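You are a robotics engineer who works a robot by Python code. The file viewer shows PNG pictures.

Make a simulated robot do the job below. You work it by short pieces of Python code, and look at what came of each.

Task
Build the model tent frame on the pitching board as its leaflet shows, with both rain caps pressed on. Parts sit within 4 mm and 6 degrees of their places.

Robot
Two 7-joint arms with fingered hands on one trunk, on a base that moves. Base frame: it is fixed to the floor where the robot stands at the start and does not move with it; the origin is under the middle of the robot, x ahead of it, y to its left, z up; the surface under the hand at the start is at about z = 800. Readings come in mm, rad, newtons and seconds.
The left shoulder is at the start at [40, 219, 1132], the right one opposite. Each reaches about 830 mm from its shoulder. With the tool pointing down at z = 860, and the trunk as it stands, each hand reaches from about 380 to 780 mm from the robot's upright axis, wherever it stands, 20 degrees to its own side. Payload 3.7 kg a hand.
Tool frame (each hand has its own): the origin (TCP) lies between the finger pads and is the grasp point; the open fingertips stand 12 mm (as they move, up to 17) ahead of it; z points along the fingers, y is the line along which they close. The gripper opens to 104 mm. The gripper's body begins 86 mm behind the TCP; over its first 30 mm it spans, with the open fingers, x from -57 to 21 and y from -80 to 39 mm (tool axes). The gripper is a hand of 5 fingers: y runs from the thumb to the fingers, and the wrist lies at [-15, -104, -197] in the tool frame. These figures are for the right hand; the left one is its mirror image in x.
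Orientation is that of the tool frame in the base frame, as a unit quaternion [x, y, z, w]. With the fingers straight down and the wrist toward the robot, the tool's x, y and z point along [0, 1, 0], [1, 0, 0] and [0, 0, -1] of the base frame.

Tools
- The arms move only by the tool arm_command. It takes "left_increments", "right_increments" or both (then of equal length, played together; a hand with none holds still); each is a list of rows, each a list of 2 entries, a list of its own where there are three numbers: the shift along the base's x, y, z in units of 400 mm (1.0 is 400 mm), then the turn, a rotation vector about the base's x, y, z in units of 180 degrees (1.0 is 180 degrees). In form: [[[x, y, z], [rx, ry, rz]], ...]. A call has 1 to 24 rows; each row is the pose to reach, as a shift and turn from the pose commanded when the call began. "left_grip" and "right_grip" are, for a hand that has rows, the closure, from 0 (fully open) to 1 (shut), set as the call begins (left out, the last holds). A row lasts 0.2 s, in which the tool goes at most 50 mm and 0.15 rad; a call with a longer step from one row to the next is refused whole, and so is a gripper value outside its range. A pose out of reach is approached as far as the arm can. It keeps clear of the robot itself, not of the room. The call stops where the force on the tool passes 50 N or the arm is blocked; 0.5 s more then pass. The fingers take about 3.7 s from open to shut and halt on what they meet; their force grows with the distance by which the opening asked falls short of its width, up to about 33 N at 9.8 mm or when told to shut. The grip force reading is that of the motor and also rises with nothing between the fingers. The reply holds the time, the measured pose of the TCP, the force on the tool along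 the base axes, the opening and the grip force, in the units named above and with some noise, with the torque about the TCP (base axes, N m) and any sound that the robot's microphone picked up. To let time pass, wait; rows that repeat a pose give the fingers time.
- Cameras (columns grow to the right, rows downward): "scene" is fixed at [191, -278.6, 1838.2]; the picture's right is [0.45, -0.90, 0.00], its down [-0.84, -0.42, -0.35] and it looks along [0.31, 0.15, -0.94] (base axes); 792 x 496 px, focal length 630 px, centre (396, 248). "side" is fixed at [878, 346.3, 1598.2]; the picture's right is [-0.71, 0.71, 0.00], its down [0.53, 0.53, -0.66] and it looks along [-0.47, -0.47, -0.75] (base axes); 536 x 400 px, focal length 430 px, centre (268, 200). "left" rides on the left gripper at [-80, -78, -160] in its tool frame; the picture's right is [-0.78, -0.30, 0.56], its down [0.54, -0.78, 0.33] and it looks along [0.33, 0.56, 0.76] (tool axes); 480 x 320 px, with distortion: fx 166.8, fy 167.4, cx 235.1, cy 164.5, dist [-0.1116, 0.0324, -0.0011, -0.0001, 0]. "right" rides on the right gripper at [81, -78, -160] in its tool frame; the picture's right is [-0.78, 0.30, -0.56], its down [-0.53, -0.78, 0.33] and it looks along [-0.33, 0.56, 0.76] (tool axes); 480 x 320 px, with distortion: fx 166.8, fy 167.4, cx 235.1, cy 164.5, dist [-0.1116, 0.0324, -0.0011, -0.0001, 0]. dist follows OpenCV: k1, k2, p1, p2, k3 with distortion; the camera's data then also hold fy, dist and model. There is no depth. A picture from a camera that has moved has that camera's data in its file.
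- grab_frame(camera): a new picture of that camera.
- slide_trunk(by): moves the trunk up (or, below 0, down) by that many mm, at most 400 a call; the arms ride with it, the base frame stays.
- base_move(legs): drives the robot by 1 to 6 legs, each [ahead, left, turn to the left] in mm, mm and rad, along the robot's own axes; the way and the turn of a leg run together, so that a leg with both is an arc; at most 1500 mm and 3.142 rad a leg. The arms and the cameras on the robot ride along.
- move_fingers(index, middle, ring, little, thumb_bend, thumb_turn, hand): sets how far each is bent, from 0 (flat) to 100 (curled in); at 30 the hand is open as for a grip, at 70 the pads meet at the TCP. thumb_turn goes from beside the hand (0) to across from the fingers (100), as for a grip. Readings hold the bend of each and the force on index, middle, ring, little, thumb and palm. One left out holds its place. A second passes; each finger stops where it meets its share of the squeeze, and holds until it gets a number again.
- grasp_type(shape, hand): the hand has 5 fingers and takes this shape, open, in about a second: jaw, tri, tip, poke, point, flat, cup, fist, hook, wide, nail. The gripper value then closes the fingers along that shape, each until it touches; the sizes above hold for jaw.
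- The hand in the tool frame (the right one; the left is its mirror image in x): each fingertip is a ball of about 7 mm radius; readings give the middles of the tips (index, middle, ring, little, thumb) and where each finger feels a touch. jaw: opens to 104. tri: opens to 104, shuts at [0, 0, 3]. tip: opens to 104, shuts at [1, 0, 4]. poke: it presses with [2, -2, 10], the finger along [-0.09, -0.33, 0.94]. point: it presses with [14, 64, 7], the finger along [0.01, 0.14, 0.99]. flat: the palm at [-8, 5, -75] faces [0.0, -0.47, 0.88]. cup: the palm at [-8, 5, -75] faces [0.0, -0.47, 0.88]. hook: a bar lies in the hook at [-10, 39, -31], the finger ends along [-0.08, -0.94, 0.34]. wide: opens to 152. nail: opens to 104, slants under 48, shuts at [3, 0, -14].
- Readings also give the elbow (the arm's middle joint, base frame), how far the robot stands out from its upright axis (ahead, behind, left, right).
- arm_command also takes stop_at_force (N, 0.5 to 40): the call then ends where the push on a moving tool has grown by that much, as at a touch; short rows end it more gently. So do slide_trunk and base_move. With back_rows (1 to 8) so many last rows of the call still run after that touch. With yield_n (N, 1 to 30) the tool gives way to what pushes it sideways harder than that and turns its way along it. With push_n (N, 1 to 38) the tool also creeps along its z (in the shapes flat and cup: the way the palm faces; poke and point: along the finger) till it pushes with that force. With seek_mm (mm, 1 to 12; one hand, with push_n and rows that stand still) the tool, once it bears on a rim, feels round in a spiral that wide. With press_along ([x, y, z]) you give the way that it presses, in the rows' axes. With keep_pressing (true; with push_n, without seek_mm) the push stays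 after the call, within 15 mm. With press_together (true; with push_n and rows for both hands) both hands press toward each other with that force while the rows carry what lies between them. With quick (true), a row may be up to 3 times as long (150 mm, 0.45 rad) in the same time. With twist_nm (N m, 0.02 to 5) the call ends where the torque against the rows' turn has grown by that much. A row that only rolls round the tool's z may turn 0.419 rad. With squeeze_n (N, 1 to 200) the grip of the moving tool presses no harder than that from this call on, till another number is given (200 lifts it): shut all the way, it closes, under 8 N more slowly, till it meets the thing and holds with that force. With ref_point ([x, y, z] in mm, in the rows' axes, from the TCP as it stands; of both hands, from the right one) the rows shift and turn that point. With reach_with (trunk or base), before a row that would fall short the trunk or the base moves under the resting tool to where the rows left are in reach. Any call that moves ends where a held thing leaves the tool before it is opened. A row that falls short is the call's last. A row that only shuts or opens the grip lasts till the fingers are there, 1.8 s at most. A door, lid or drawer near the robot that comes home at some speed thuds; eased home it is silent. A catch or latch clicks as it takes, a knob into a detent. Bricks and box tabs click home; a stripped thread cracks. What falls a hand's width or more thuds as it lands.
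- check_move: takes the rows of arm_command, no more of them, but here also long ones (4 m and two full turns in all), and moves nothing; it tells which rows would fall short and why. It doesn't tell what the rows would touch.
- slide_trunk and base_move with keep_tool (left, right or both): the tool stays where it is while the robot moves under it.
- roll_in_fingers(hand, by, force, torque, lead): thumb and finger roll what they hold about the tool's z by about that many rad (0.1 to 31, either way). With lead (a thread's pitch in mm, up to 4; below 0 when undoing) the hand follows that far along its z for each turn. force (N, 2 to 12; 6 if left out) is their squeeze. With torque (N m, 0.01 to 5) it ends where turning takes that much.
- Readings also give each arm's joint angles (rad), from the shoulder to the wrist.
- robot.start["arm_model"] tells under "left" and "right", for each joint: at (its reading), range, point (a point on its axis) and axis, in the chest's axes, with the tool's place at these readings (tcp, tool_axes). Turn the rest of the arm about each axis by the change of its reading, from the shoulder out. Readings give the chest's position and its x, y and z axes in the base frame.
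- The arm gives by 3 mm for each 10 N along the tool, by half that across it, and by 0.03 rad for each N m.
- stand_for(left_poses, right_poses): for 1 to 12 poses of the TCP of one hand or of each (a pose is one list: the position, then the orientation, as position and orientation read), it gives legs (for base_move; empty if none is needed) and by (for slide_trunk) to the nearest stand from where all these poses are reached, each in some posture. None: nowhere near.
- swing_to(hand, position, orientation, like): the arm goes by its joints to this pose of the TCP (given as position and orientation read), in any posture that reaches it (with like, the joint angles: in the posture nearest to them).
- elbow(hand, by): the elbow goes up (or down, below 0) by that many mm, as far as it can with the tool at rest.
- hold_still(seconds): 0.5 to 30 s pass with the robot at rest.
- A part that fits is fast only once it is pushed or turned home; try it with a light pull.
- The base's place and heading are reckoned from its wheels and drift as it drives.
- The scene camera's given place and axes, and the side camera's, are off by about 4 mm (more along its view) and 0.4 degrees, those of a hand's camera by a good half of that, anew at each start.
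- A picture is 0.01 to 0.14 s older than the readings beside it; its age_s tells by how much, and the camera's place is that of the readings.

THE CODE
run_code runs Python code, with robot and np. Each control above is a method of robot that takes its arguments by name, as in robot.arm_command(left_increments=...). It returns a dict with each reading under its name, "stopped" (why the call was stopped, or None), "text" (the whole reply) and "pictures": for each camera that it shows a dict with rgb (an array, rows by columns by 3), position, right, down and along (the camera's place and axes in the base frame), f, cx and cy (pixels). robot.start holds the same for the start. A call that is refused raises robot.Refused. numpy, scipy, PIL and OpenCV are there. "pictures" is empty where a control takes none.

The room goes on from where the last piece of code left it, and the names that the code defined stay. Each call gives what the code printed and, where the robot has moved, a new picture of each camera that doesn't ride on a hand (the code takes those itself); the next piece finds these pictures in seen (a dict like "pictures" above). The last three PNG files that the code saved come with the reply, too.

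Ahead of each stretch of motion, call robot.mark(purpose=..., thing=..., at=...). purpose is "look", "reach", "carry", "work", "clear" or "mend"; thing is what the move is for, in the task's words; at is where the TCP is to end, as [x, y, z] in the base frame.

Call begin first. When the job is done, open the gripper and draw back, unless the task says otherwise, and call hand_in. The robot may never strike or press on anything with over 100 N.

Request:
begin()

```text
The code runs in /workdir/runs/start0.
time_s: 0.0
left_position: [462.7, 7.9, 1107.3]
left_orientation: [0.707, 0.708, -0.001, 0.0]
left_force: [1.1, 0.1, -0.9]
left_ft_torque: [-0.03, 0.0, 0.01]
left_opening: 103.6
left_finger_force: 0.1
left_shape: jaw
left_bend: [30.0, 30.0, 30.0, 30.0, 30.0, 97.0]
left_finger forces: [0.0, 0.0, 0.0, 0.1, 0.0, 0.1]
left_fingertips: [[-5.6, 57.6, 3.3], [10.3, 58.9, 4.0], [28.1, 60.1, -1.0], [42.7, 56.3, -19.2], [0.3, -59.8, 1.9]]
left_joint angles: [1.857, 0.339, -1.319, 1.806, 1.267, -1.766, 1.396]
left_elbow: [331.3, 305.7, 1224.3]
right_position: [318.8, -350.8, 1105.4]
right_orientation: [0.707, 0.707, 0.0, -0.001]
right_force: [-0.4, -0.7, -0.3]
right_ft_torque: [-0.01, 0.03, -0.02]
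right_opening: 103.6
right_finger_force: 0.1
right_shape: jaw
right_bend: [30.0, 30.0, 30.0, 30.0, 30.0, 97.0]
right_finger forces: [0.0, 0.0, 0.0, 0.0, 0.0, 0.0]
right_fingertips: [[6.3, 57.8, 3.2], [-11.6, 59.1, 4.3], [-28.1, 59.4, -0.1], [-42.8, 56.7, -19.2], [0.2, -59.3, 1.6]]
right_joint angles: [0.567, 1.412, 0.298, 2.313, 1.599, -1.84, 0.716]
right_elbow: [82.1, -533.7, 1104.7]
trunk travel left (down, up): [-369.0, 102.0]
robot x, y, heading: [-0.3, 2.0, -0.002]
stands out: [538.0, 363.0, 367.0, 607.0]
chest position: [1.0, -2.0, 1131.6]
chest axes: [[1.0, 0.0, -0.0012], [0.0, 1.0, 0.0016], [0.0012, -0.0016, 1.0]]
at 0 s; pictures: scene, side
```

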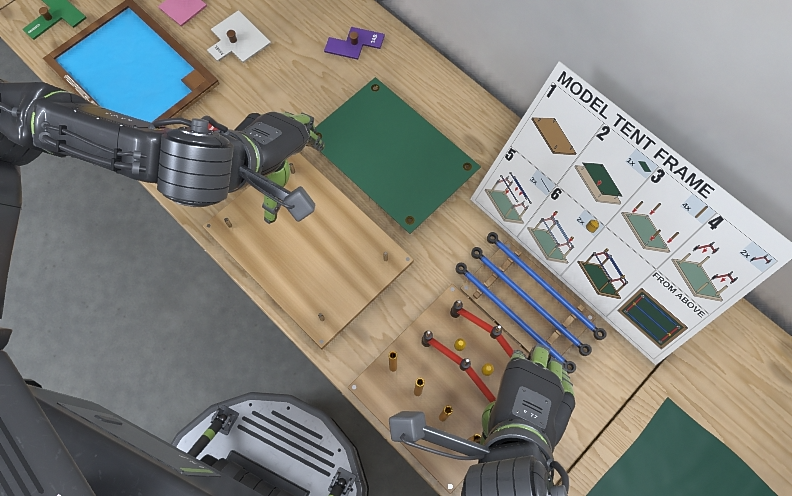

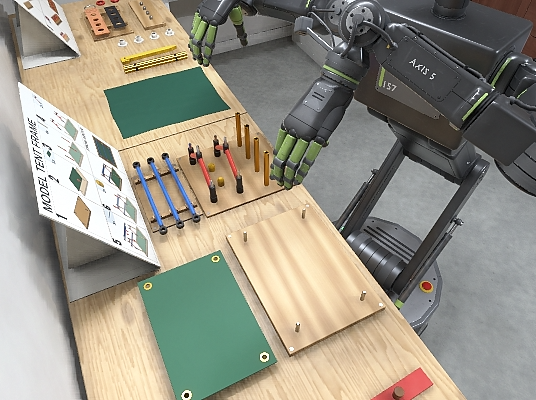

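```python
from PIL import Image
import cv2, os
print(robot.start.keys())
P=robot.start['pictures']
for k,v in P.items():
    print(k,{a:(b if a!='rgb' else b.shape) for a,b in v.items()})
def crop(p,box,s,name):
    im=Image.fromarray(np.asarray(p['rgb'] if isinstance(p,dict) else p).astype(np.uint8)).crop(box)
    im=im.resize((int(im.width*s),int(im.height*s)),Image.BICUBIC); im.save(name)
crop(P['scene'],(460,50,792,380),4,'a.png')
print(robot.start['arm_model'])
for c in ['left','right']:
    r=robot.grab_frame(camera=c)
    print(r.keys())
    p=r['pictures'][c]
    print({a:(b if a!='rgb' else b.shape) for a,b in p.items()})
    crop(p,(0,0,480,320),2.5,c+'.png')
```

```text
dict_keys(['stopped', 'text', 'time_s', 'left_position', 'left_orientation', 'left_force', 'left_ft_torque', 'left_opening', 'left_finger_force', 'left_shape', 'left_bend', 'left_finger forces', 'left_fingertips', 'left_joint angles', 'left_elbow', 'right_position', 'right_orientation', 'right_force', 'right_ft_torque', 'right_opening', 'right_finger_force', 'right_shape', 'right_bend', 'right_finger forces', 'right_fingertips', 'right_joint angles', 'right_elbow', 'trunk travel left (down, up)', 'robot x, y, heading', 'stands out', 'chest position', 'chest axes', 'pictures', 'arm_model'])
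scene {'position': array([ 191. , -278.6, 1838.2]), 'right': array([ 0.4452, -0.8954,  0.    ]), 'down': array([-0.8396, -0.4174, -0.3477]), 'along': array([ 0.3114,  0.1548, -0.9376]), 'f': 629.5, 'cx': 396.0, 'cy': 248.0, 'age_s': 0.049, 'rgb': (496, 792, 3)}
right {'position': array([ 241.9, -269.1, 1264.9]), 'right': array([ 0.2957, -0.7774,  0.5552]), 'down': array([-0.7773, -0.5336, -0.3333]), 'along': array([ 0.5553, -0.3329, -0.7621]), 'f': 166.8, 'cx': 235.1, 'cy': 164.5, 'fy': 167.4, 'dist': array([-1.116e-01,  3.240e-02, -1.100e-03, -1.000e-04,  0.000e+00]), 'model': 'radial', 'age_s': 0.03, 'rgb': (320, 480, 3)}
left {'position': array([ 384.1,  -71.5, 1266.7]), 'right': array([-0.2962, -0.7764, -0.5563]), 'down': array([-0.7778,  0.5341, -0.3313]), 'along': array([ 0.5544,  0.3345, -0.7621]), 'f': 166.8, 'cx': 235.1, 'cy': 164.5, 'fy': 167.4, 'dist': array([-1.116e-01,  3.240e-02, -1.100e-03, -1.000e-04,  0.000e+00]), 'model': 'radial', 'age_s': 0.055, 'rgb': (320, 480, 3)}
side {'position': array([ 878. ,  346.3, 1598.2]), 'right': array([-0.708 ,  0.7062,  0.    ]), 'down': array([ 0.5275,  0.5289, -0.6648]), 'along': array([-0.4695, -0.4707, -0.747 ]), 'f': 429.8, 'cx': 268.0, 'cy': 200.0, 'age_s': 0.05, 'rgb': (400, 536, 3)}
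{'left': {'at': [1.85755, 0.33772, -1.31947, 1.80589, 1.26624, -1.76558, 1.39661], 'range': [[-1.15192, 2.96706], [-0.40143, 2.56563], [-2.56563, 2.56563], [0.03491, 2.51327], [-2.86234, 2.86234], [-2.00713, 2.00713], [-3.00197, 3.00197]], 'point': [[38.6, 152.5, 0.4], [38.6, 221.0, 0.3], [124.7, 252.6, 25.7], [330.3, 308.0, 91.7], [350.9, 219.7, 122.8], [354.8, 27.5, 174.5], [388.0, 27.4, 130.6]], 'axis': [[0.0, -1.0, 0.0016], [-0.284, 0.0016, 0.9588], [-0.9046, -0.3319, -0.2674], [0.3541, -0.2361, -0.9049], [-0.0199, 0.9655, -0.2597], [-0.7858, -0.1757, -0.593], [-0.6026, 0.0017, 0.798]], 'slides': [False, False, False, False, False, False, False], 'tcp': [459.5, 12.0, -22.6], 'tool_axes': [[-0.0009, 1.0, -0.0029], [1.0, 0.0009, 0.001], [0.001, -0.0029, -1.0]]}, 'right': {'at': [0.56671, 1.41145, 0.29845, 2.31326, 1.59925, -1.83888, 0.71576], 'range': [[-1.15192, 2.96706], [-0.40143, 2.56563], [-2.56563, 2.56563], [0.03491, 2.51327], [-2.86234, 2.86234], [-2.00713, 2.00713], [-3.00197, 3.00197]], 'point': [[38.6, -148.8, 0.9], [38.6, -217.3, 1.0], [46.8, -311.3, -11.6], [78.7, -531.4, -25.8], [128.2, -487.2, 43.3], [212.0, -360.9, 172.5], [245.1, -361.0, 128.6]], 'axis': [[0.0, -1.0, 0.0016], [-0.843, -0.0009, -0.5379], [0.0854, -0.9875, -0.1322], [-0.7555, -0.1507, 0.6376], [0.4208, 0.6343, 0.6486], [0.5234, -0.7537, 0.3975], [0.603, -0.0019, -0.7977]], 'slides': [False, False, False, False, False, False, False], 'tcp': [316.7, -346.4, -24.7], 'tool_axes': [[0.0001, 1.0, -0.0023], [1.0, -0.0001, 0.0015], [0.0015, -0.0023, -1.0]]}}
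dict_keys(['stopped', 'text', 'taken', 'pictures'])
{'position': array([ 384.1,  -71.5, 1266.7]), 'right': array([-0.2962, -0.7764, -0.5563]), 'down': array([-0.7778,  0.5341, -0.3313]), 'along': array([ 0.5544,  0.3345, -0.7621]), 'f': 166.8, 'cx': 235.1, 'cy': 164.5, 'fy': 167.4, 'dist': array([-1.116e-01,  3.240e-02, -1.100e-03, -1.000e-04,  0.000e+00]), 'model': 'radial', 'age_s': 0.055, 'rgb': (320, 480, 3)}
dict_keys(['stopped', 'text', 'taken', 'pictures'])
{'position': array([ 241.9, -269.1, 1264.9]), 'right': array([ 0.2957, -0.7774,  0.5552]), 'down': array([-0.7773, -0.5336, -0.3333]), 'along': array([ 0.5553, -0.3329, -0.7621]), 'f': 166.8, 'cx': 235.1, 'cy': 164.5, 'fy': 167.4, 'dist': array([-1.116e-01,  3.240e-02, -1.100e-03, -1.000e-04,  0.000e+00]), 'model': 'radial', 'age_s': 0.03, 'rgb': (320, 480, 3)}
at 0 s; pictures: a.png, left.png, right.png
```

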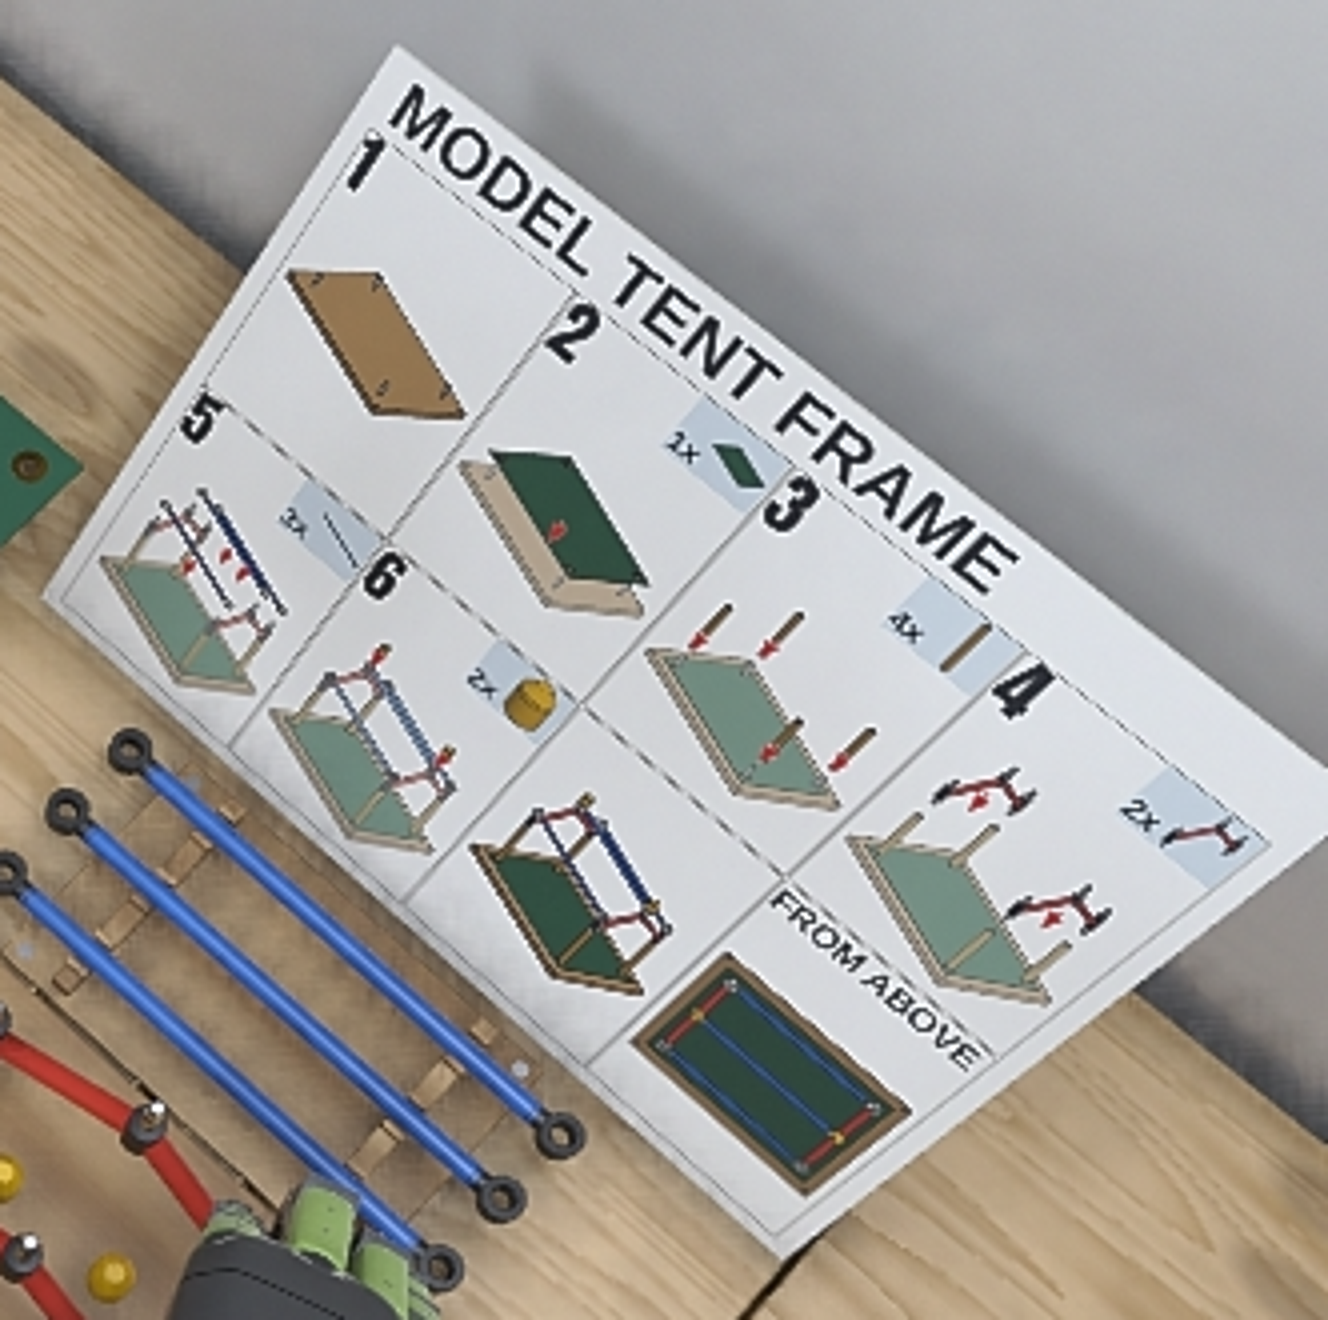

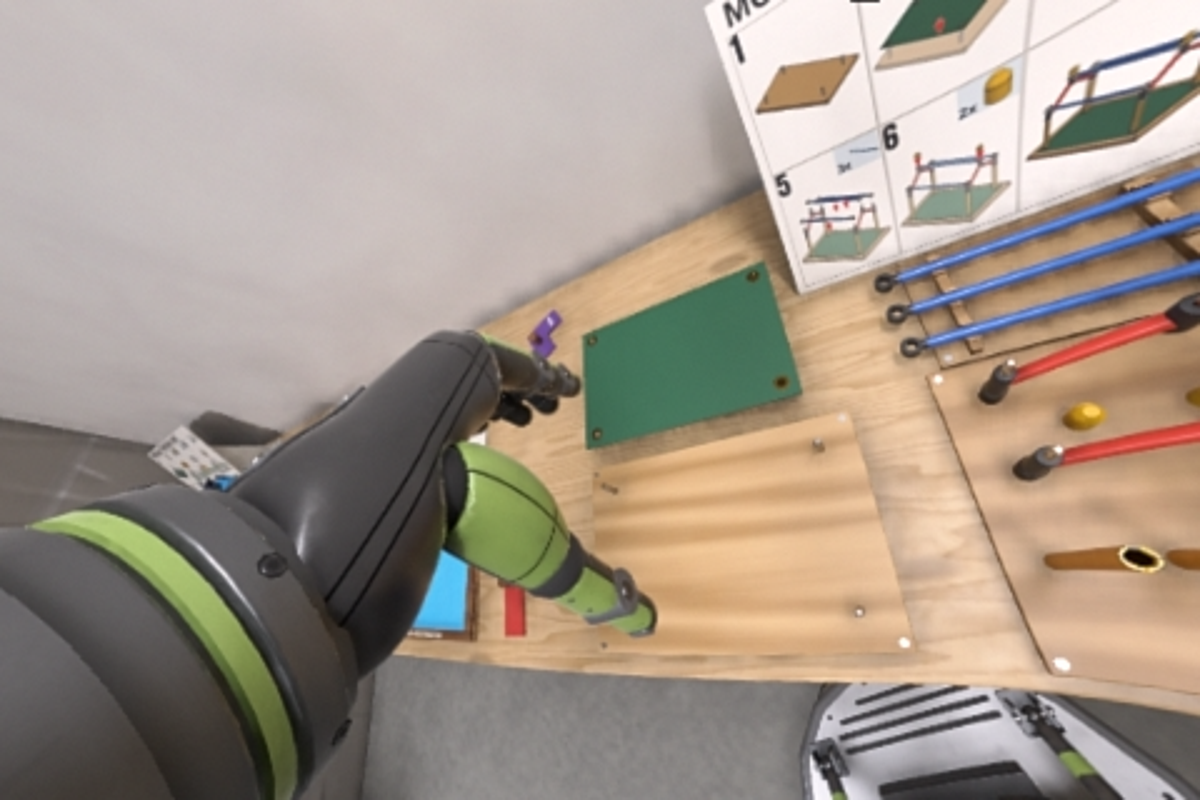

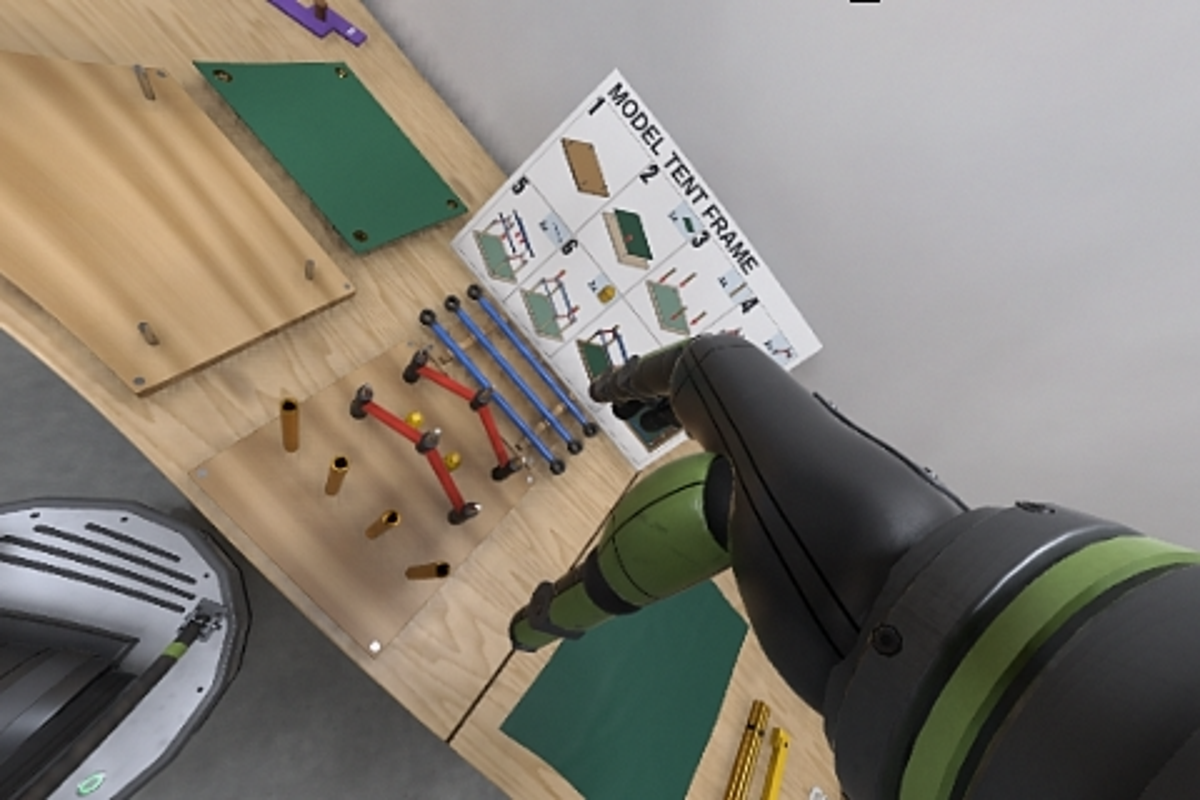

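```python
def grab(c,n=6):
    acc=None
    for i in range(n):
        p=robot.grab_frame(camera=c)['pictures'][c]
        a=p['rgb'].astype(float); acc=a if acc is None else acc+a
    p=dict(p); p['rgb']=(acc/n); return p
import time
t=time.time()
S0={c:grab(c) for c in ['scene','side','left','right']}
print(time.time()-t)
print(np.abs(S0['scene']['rgb']-P['scene']['rgb']).mean())
src=np.float32([[559.5,61],[805,246],[655.5,364.5],[470.5,200]])
dst=np.float32([[0,0],[1600,0],[1600,1000],[0,1000]])
H=cv2.getPerspectiveTransform(src-0.5,dst)
Image.fromarray(cv2.warpPerspective(S0['scene']['rgb'].astype(np.uint8),H,(1600,1000),flags=cv2.INTER_CUBIC)).save('a.png')
crop(S0['side'],(110,90,330,260),6,'b.png')
crop(S0['scene'],(340,215,620,496),4.5,'c.png')
```

```text
7.881516456604004
0.6573672432207377
at 0 s; pictures: a.png, b.png, c.png
```

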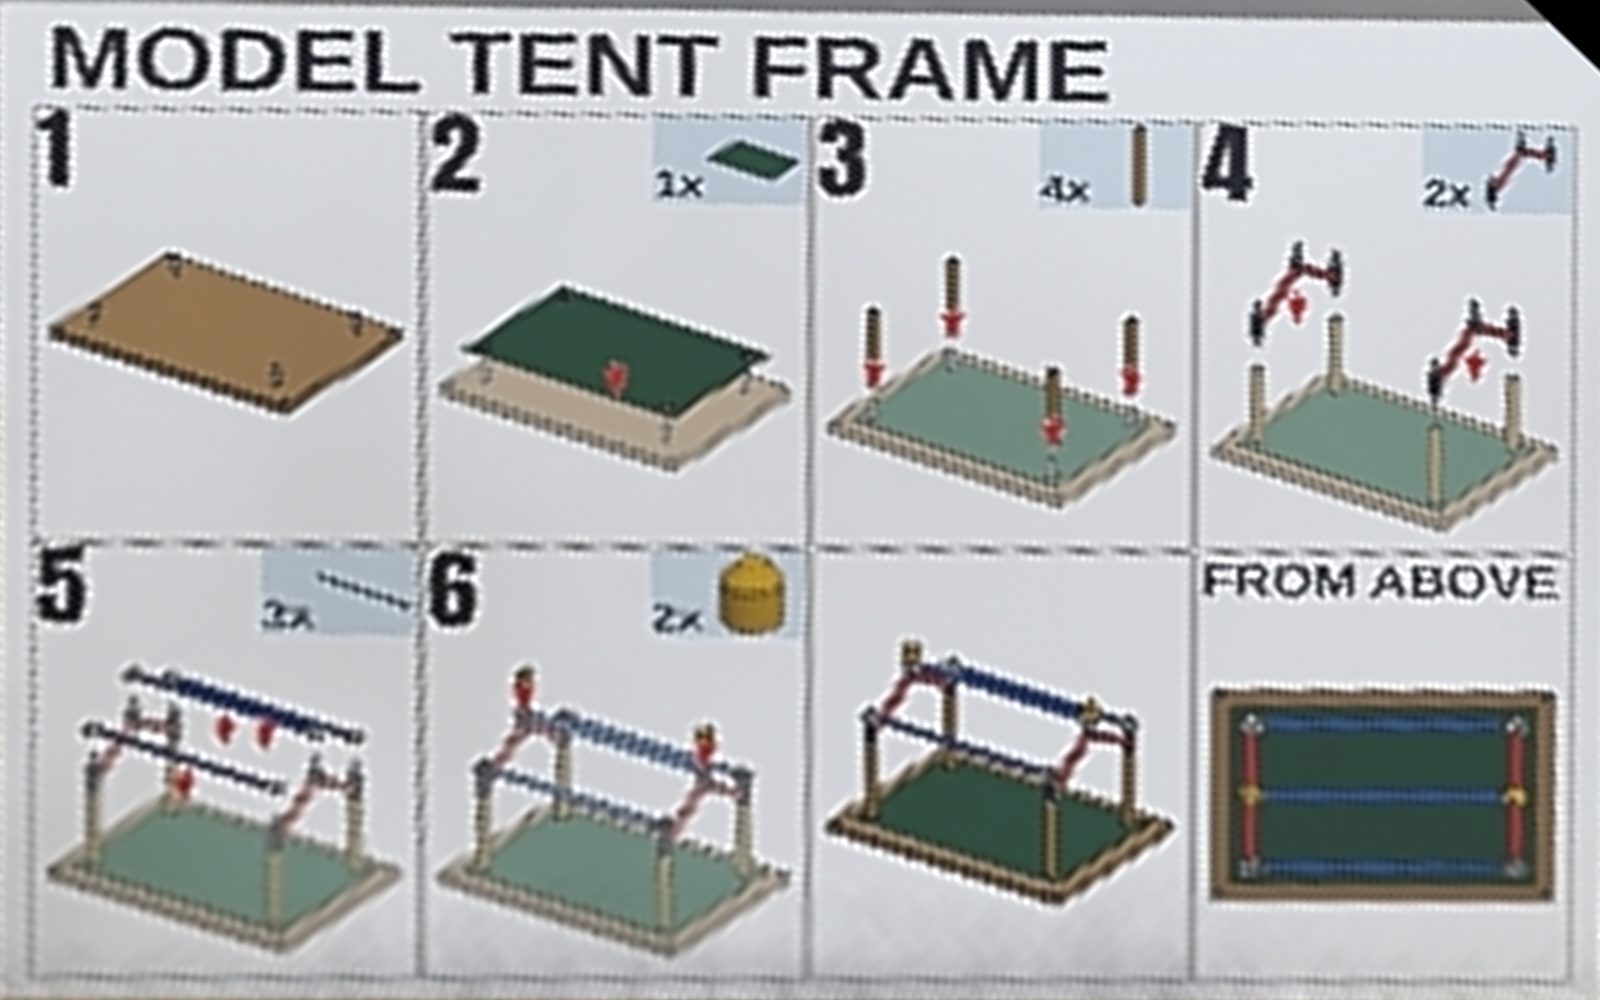

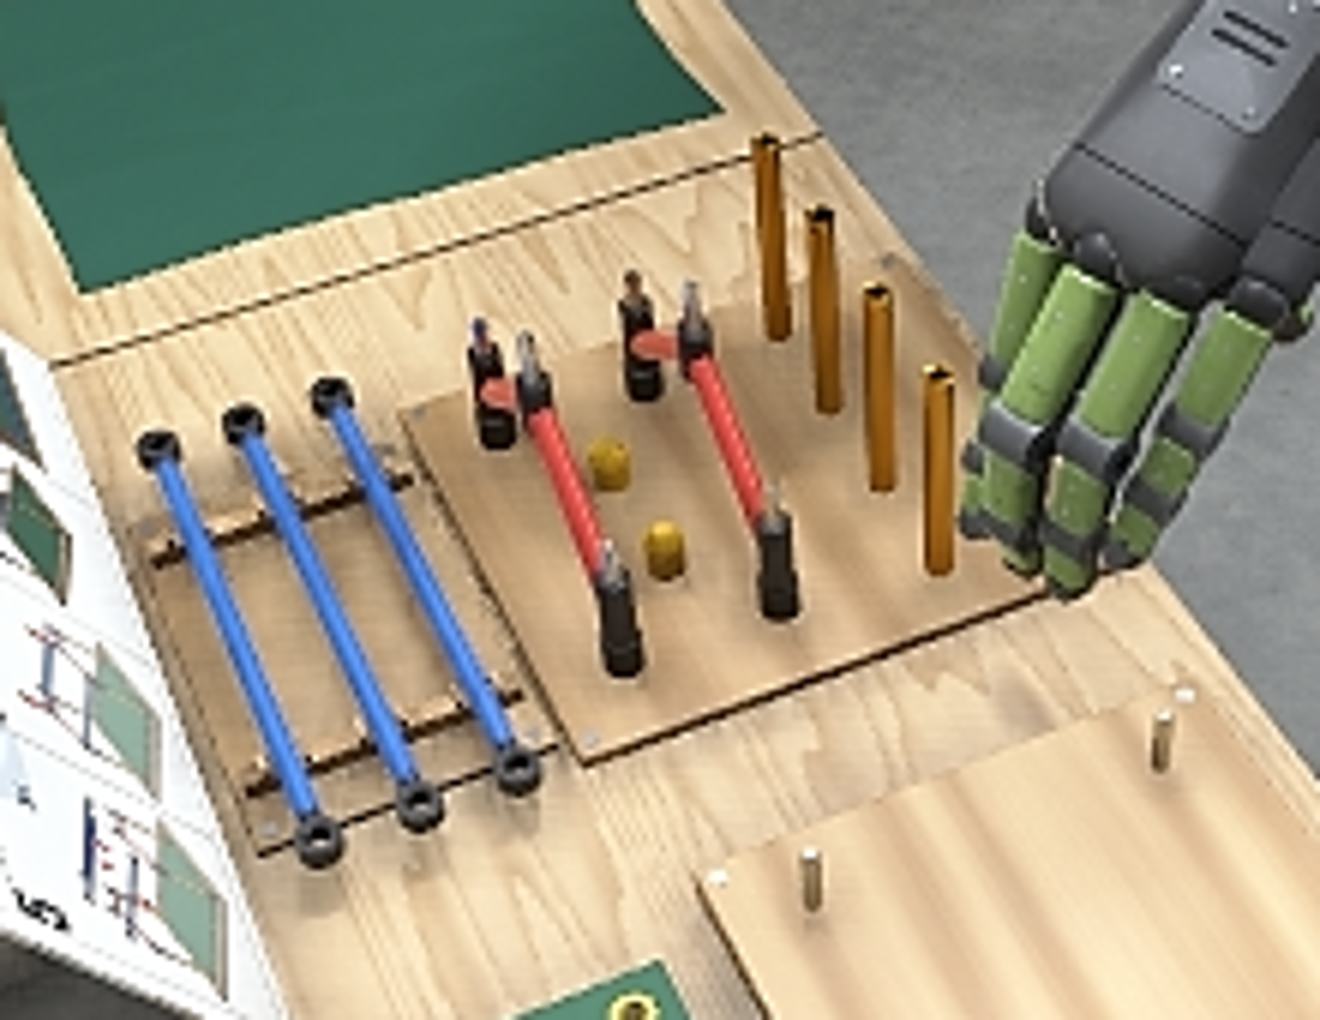

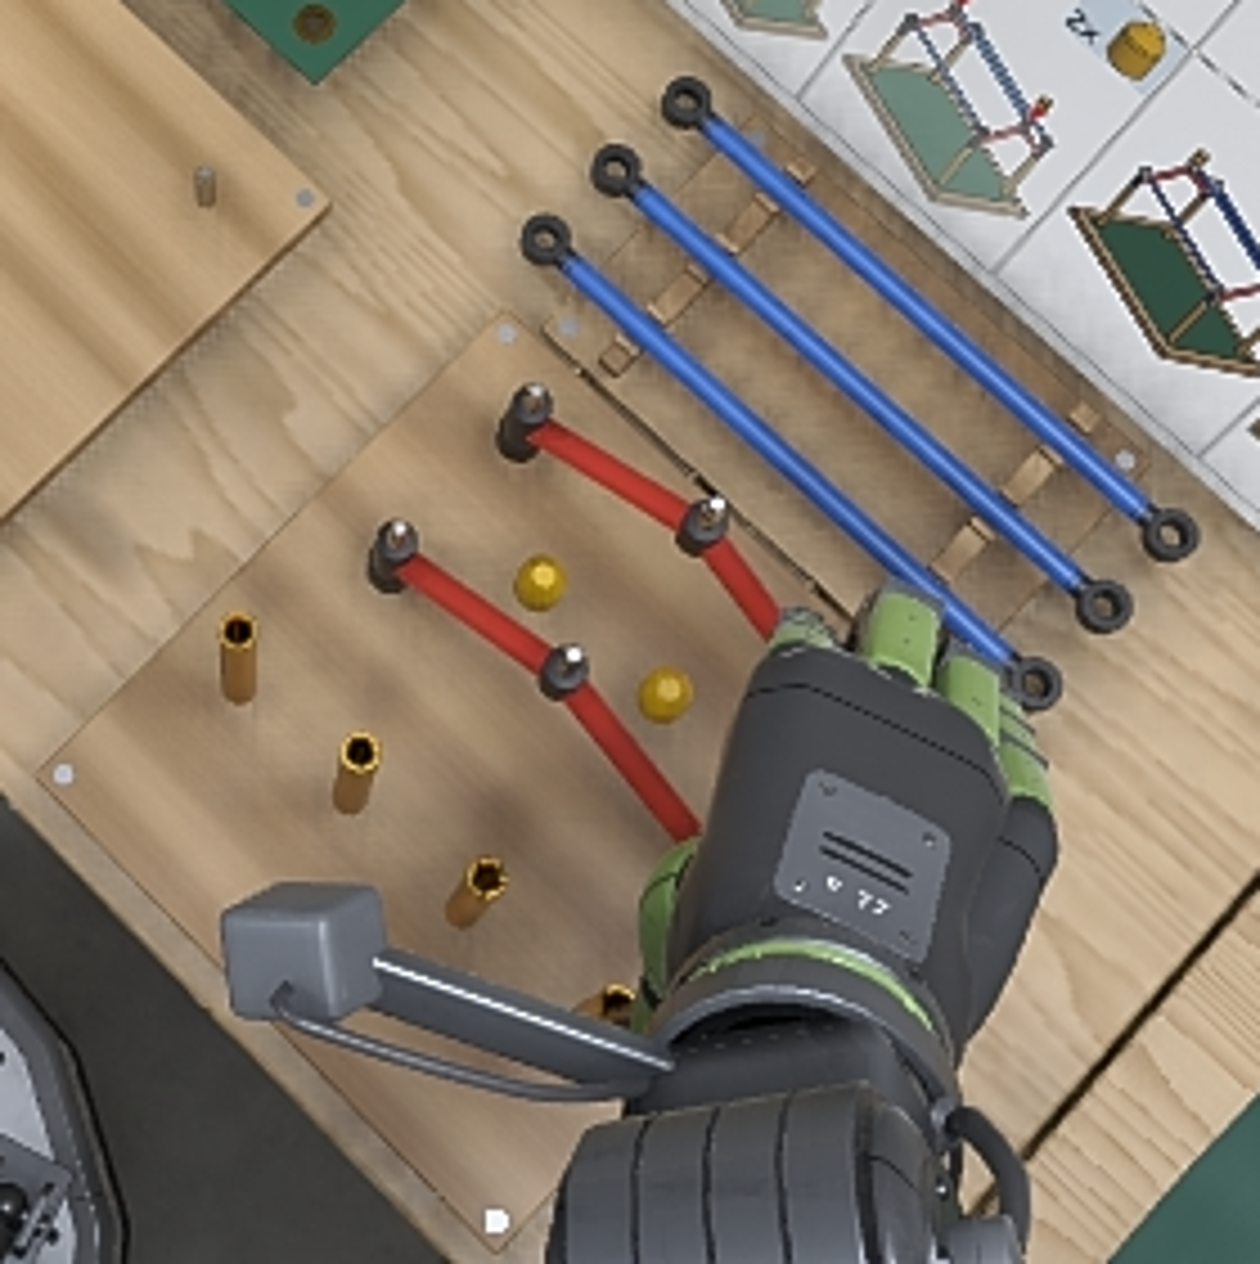

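```python
crop(S0['side'],(125,180,395,400),5,'a.png')
crop(S0['scene'],(190,65,490,355),4.5,'b.png')
crop(S0['left'],(220,90,400,280),7,'c.png')
```

```text
at 0 s; pictures: a.png, b.png, c.png
```

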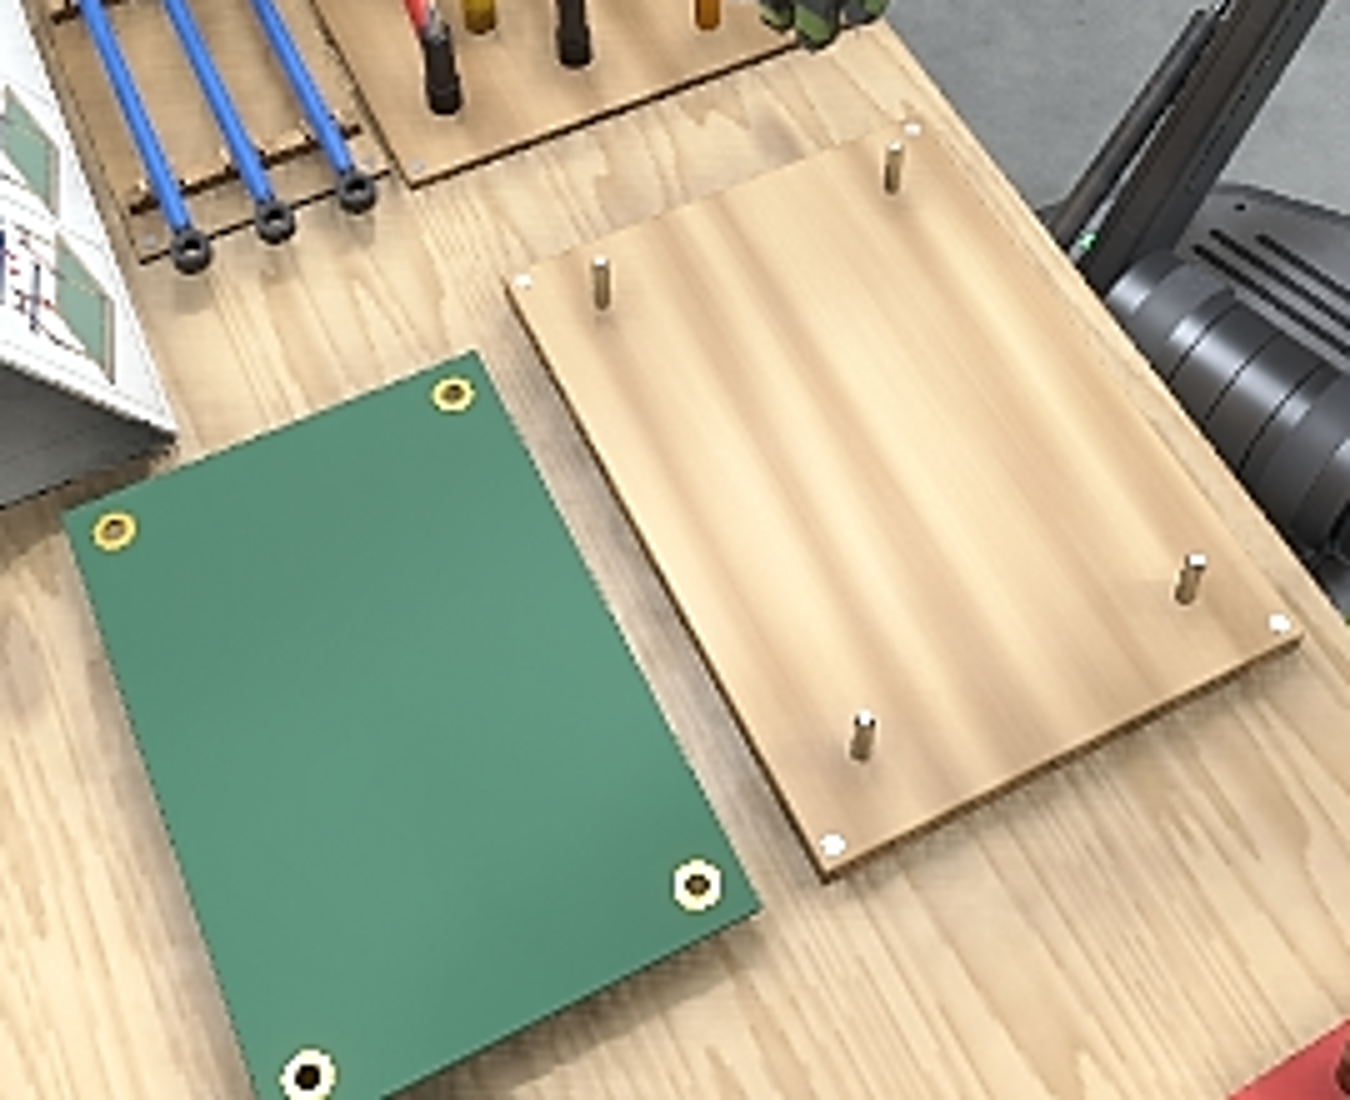

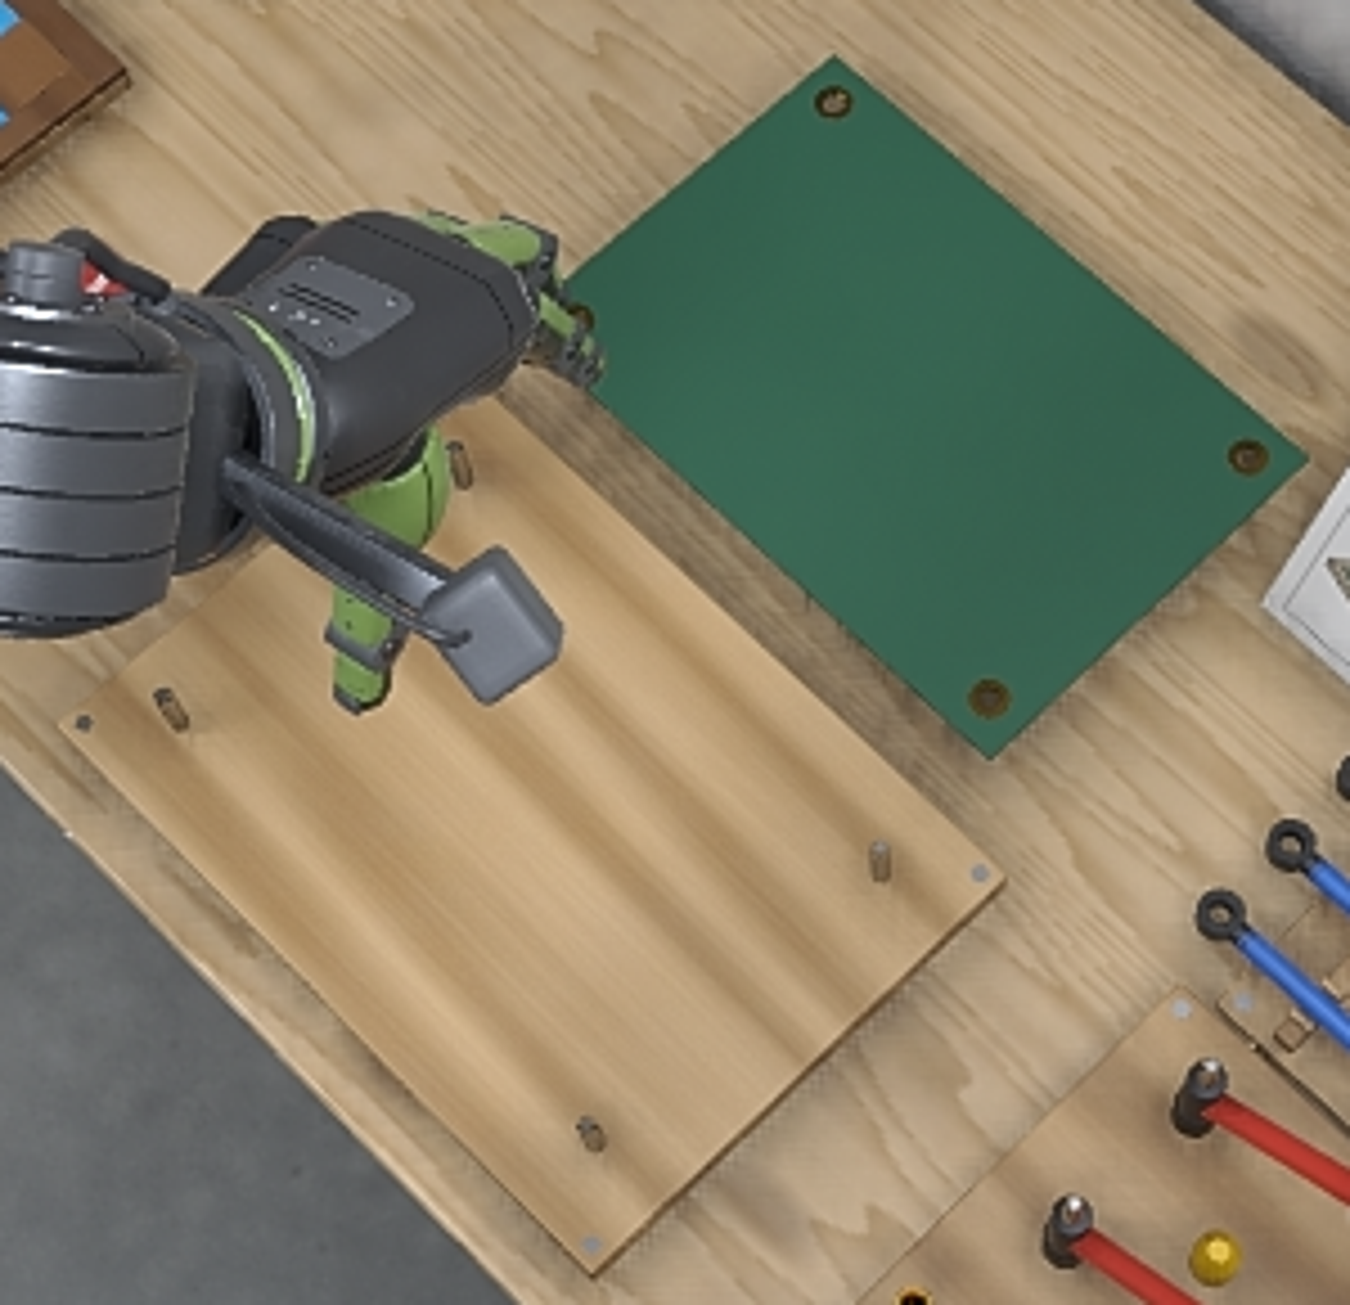

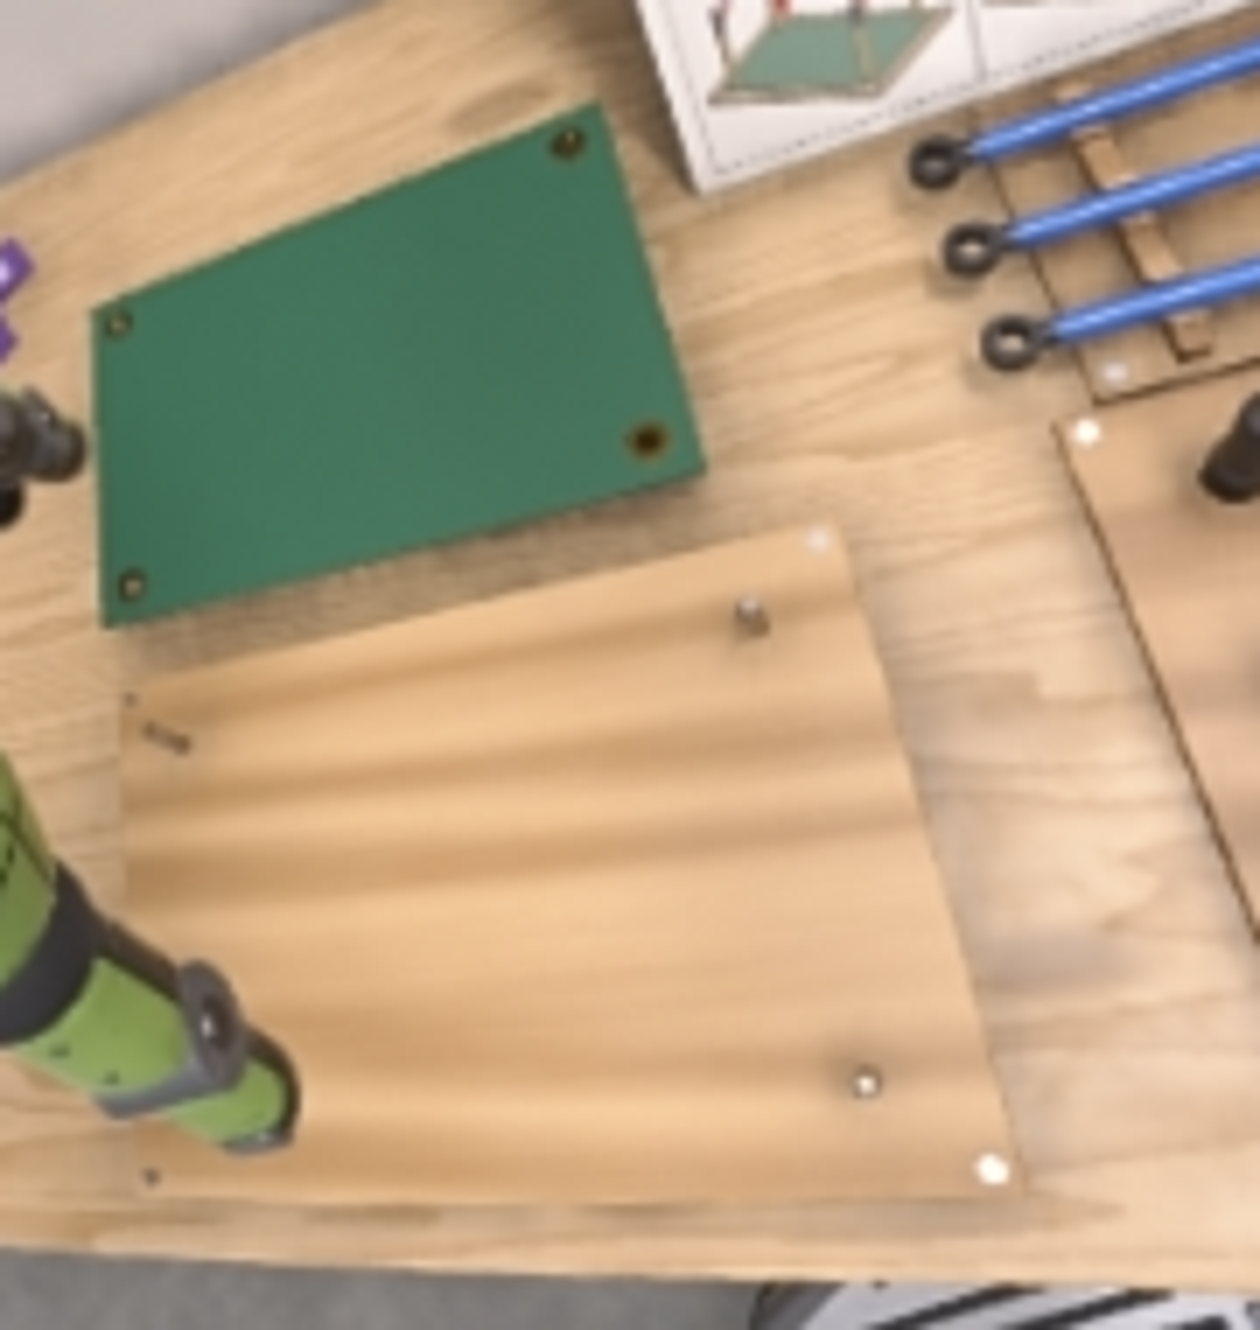

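```python
crop(S0['right'],(40,15,200,170),8,'a.png')
crop(S0['right'],(70,105,250,270),7.5,'b.png')
crop(S0['left'],(330,60,480,280),6,'c.png')
```

```text
at 0 s; pictures: a.png, b.png, c.png
```

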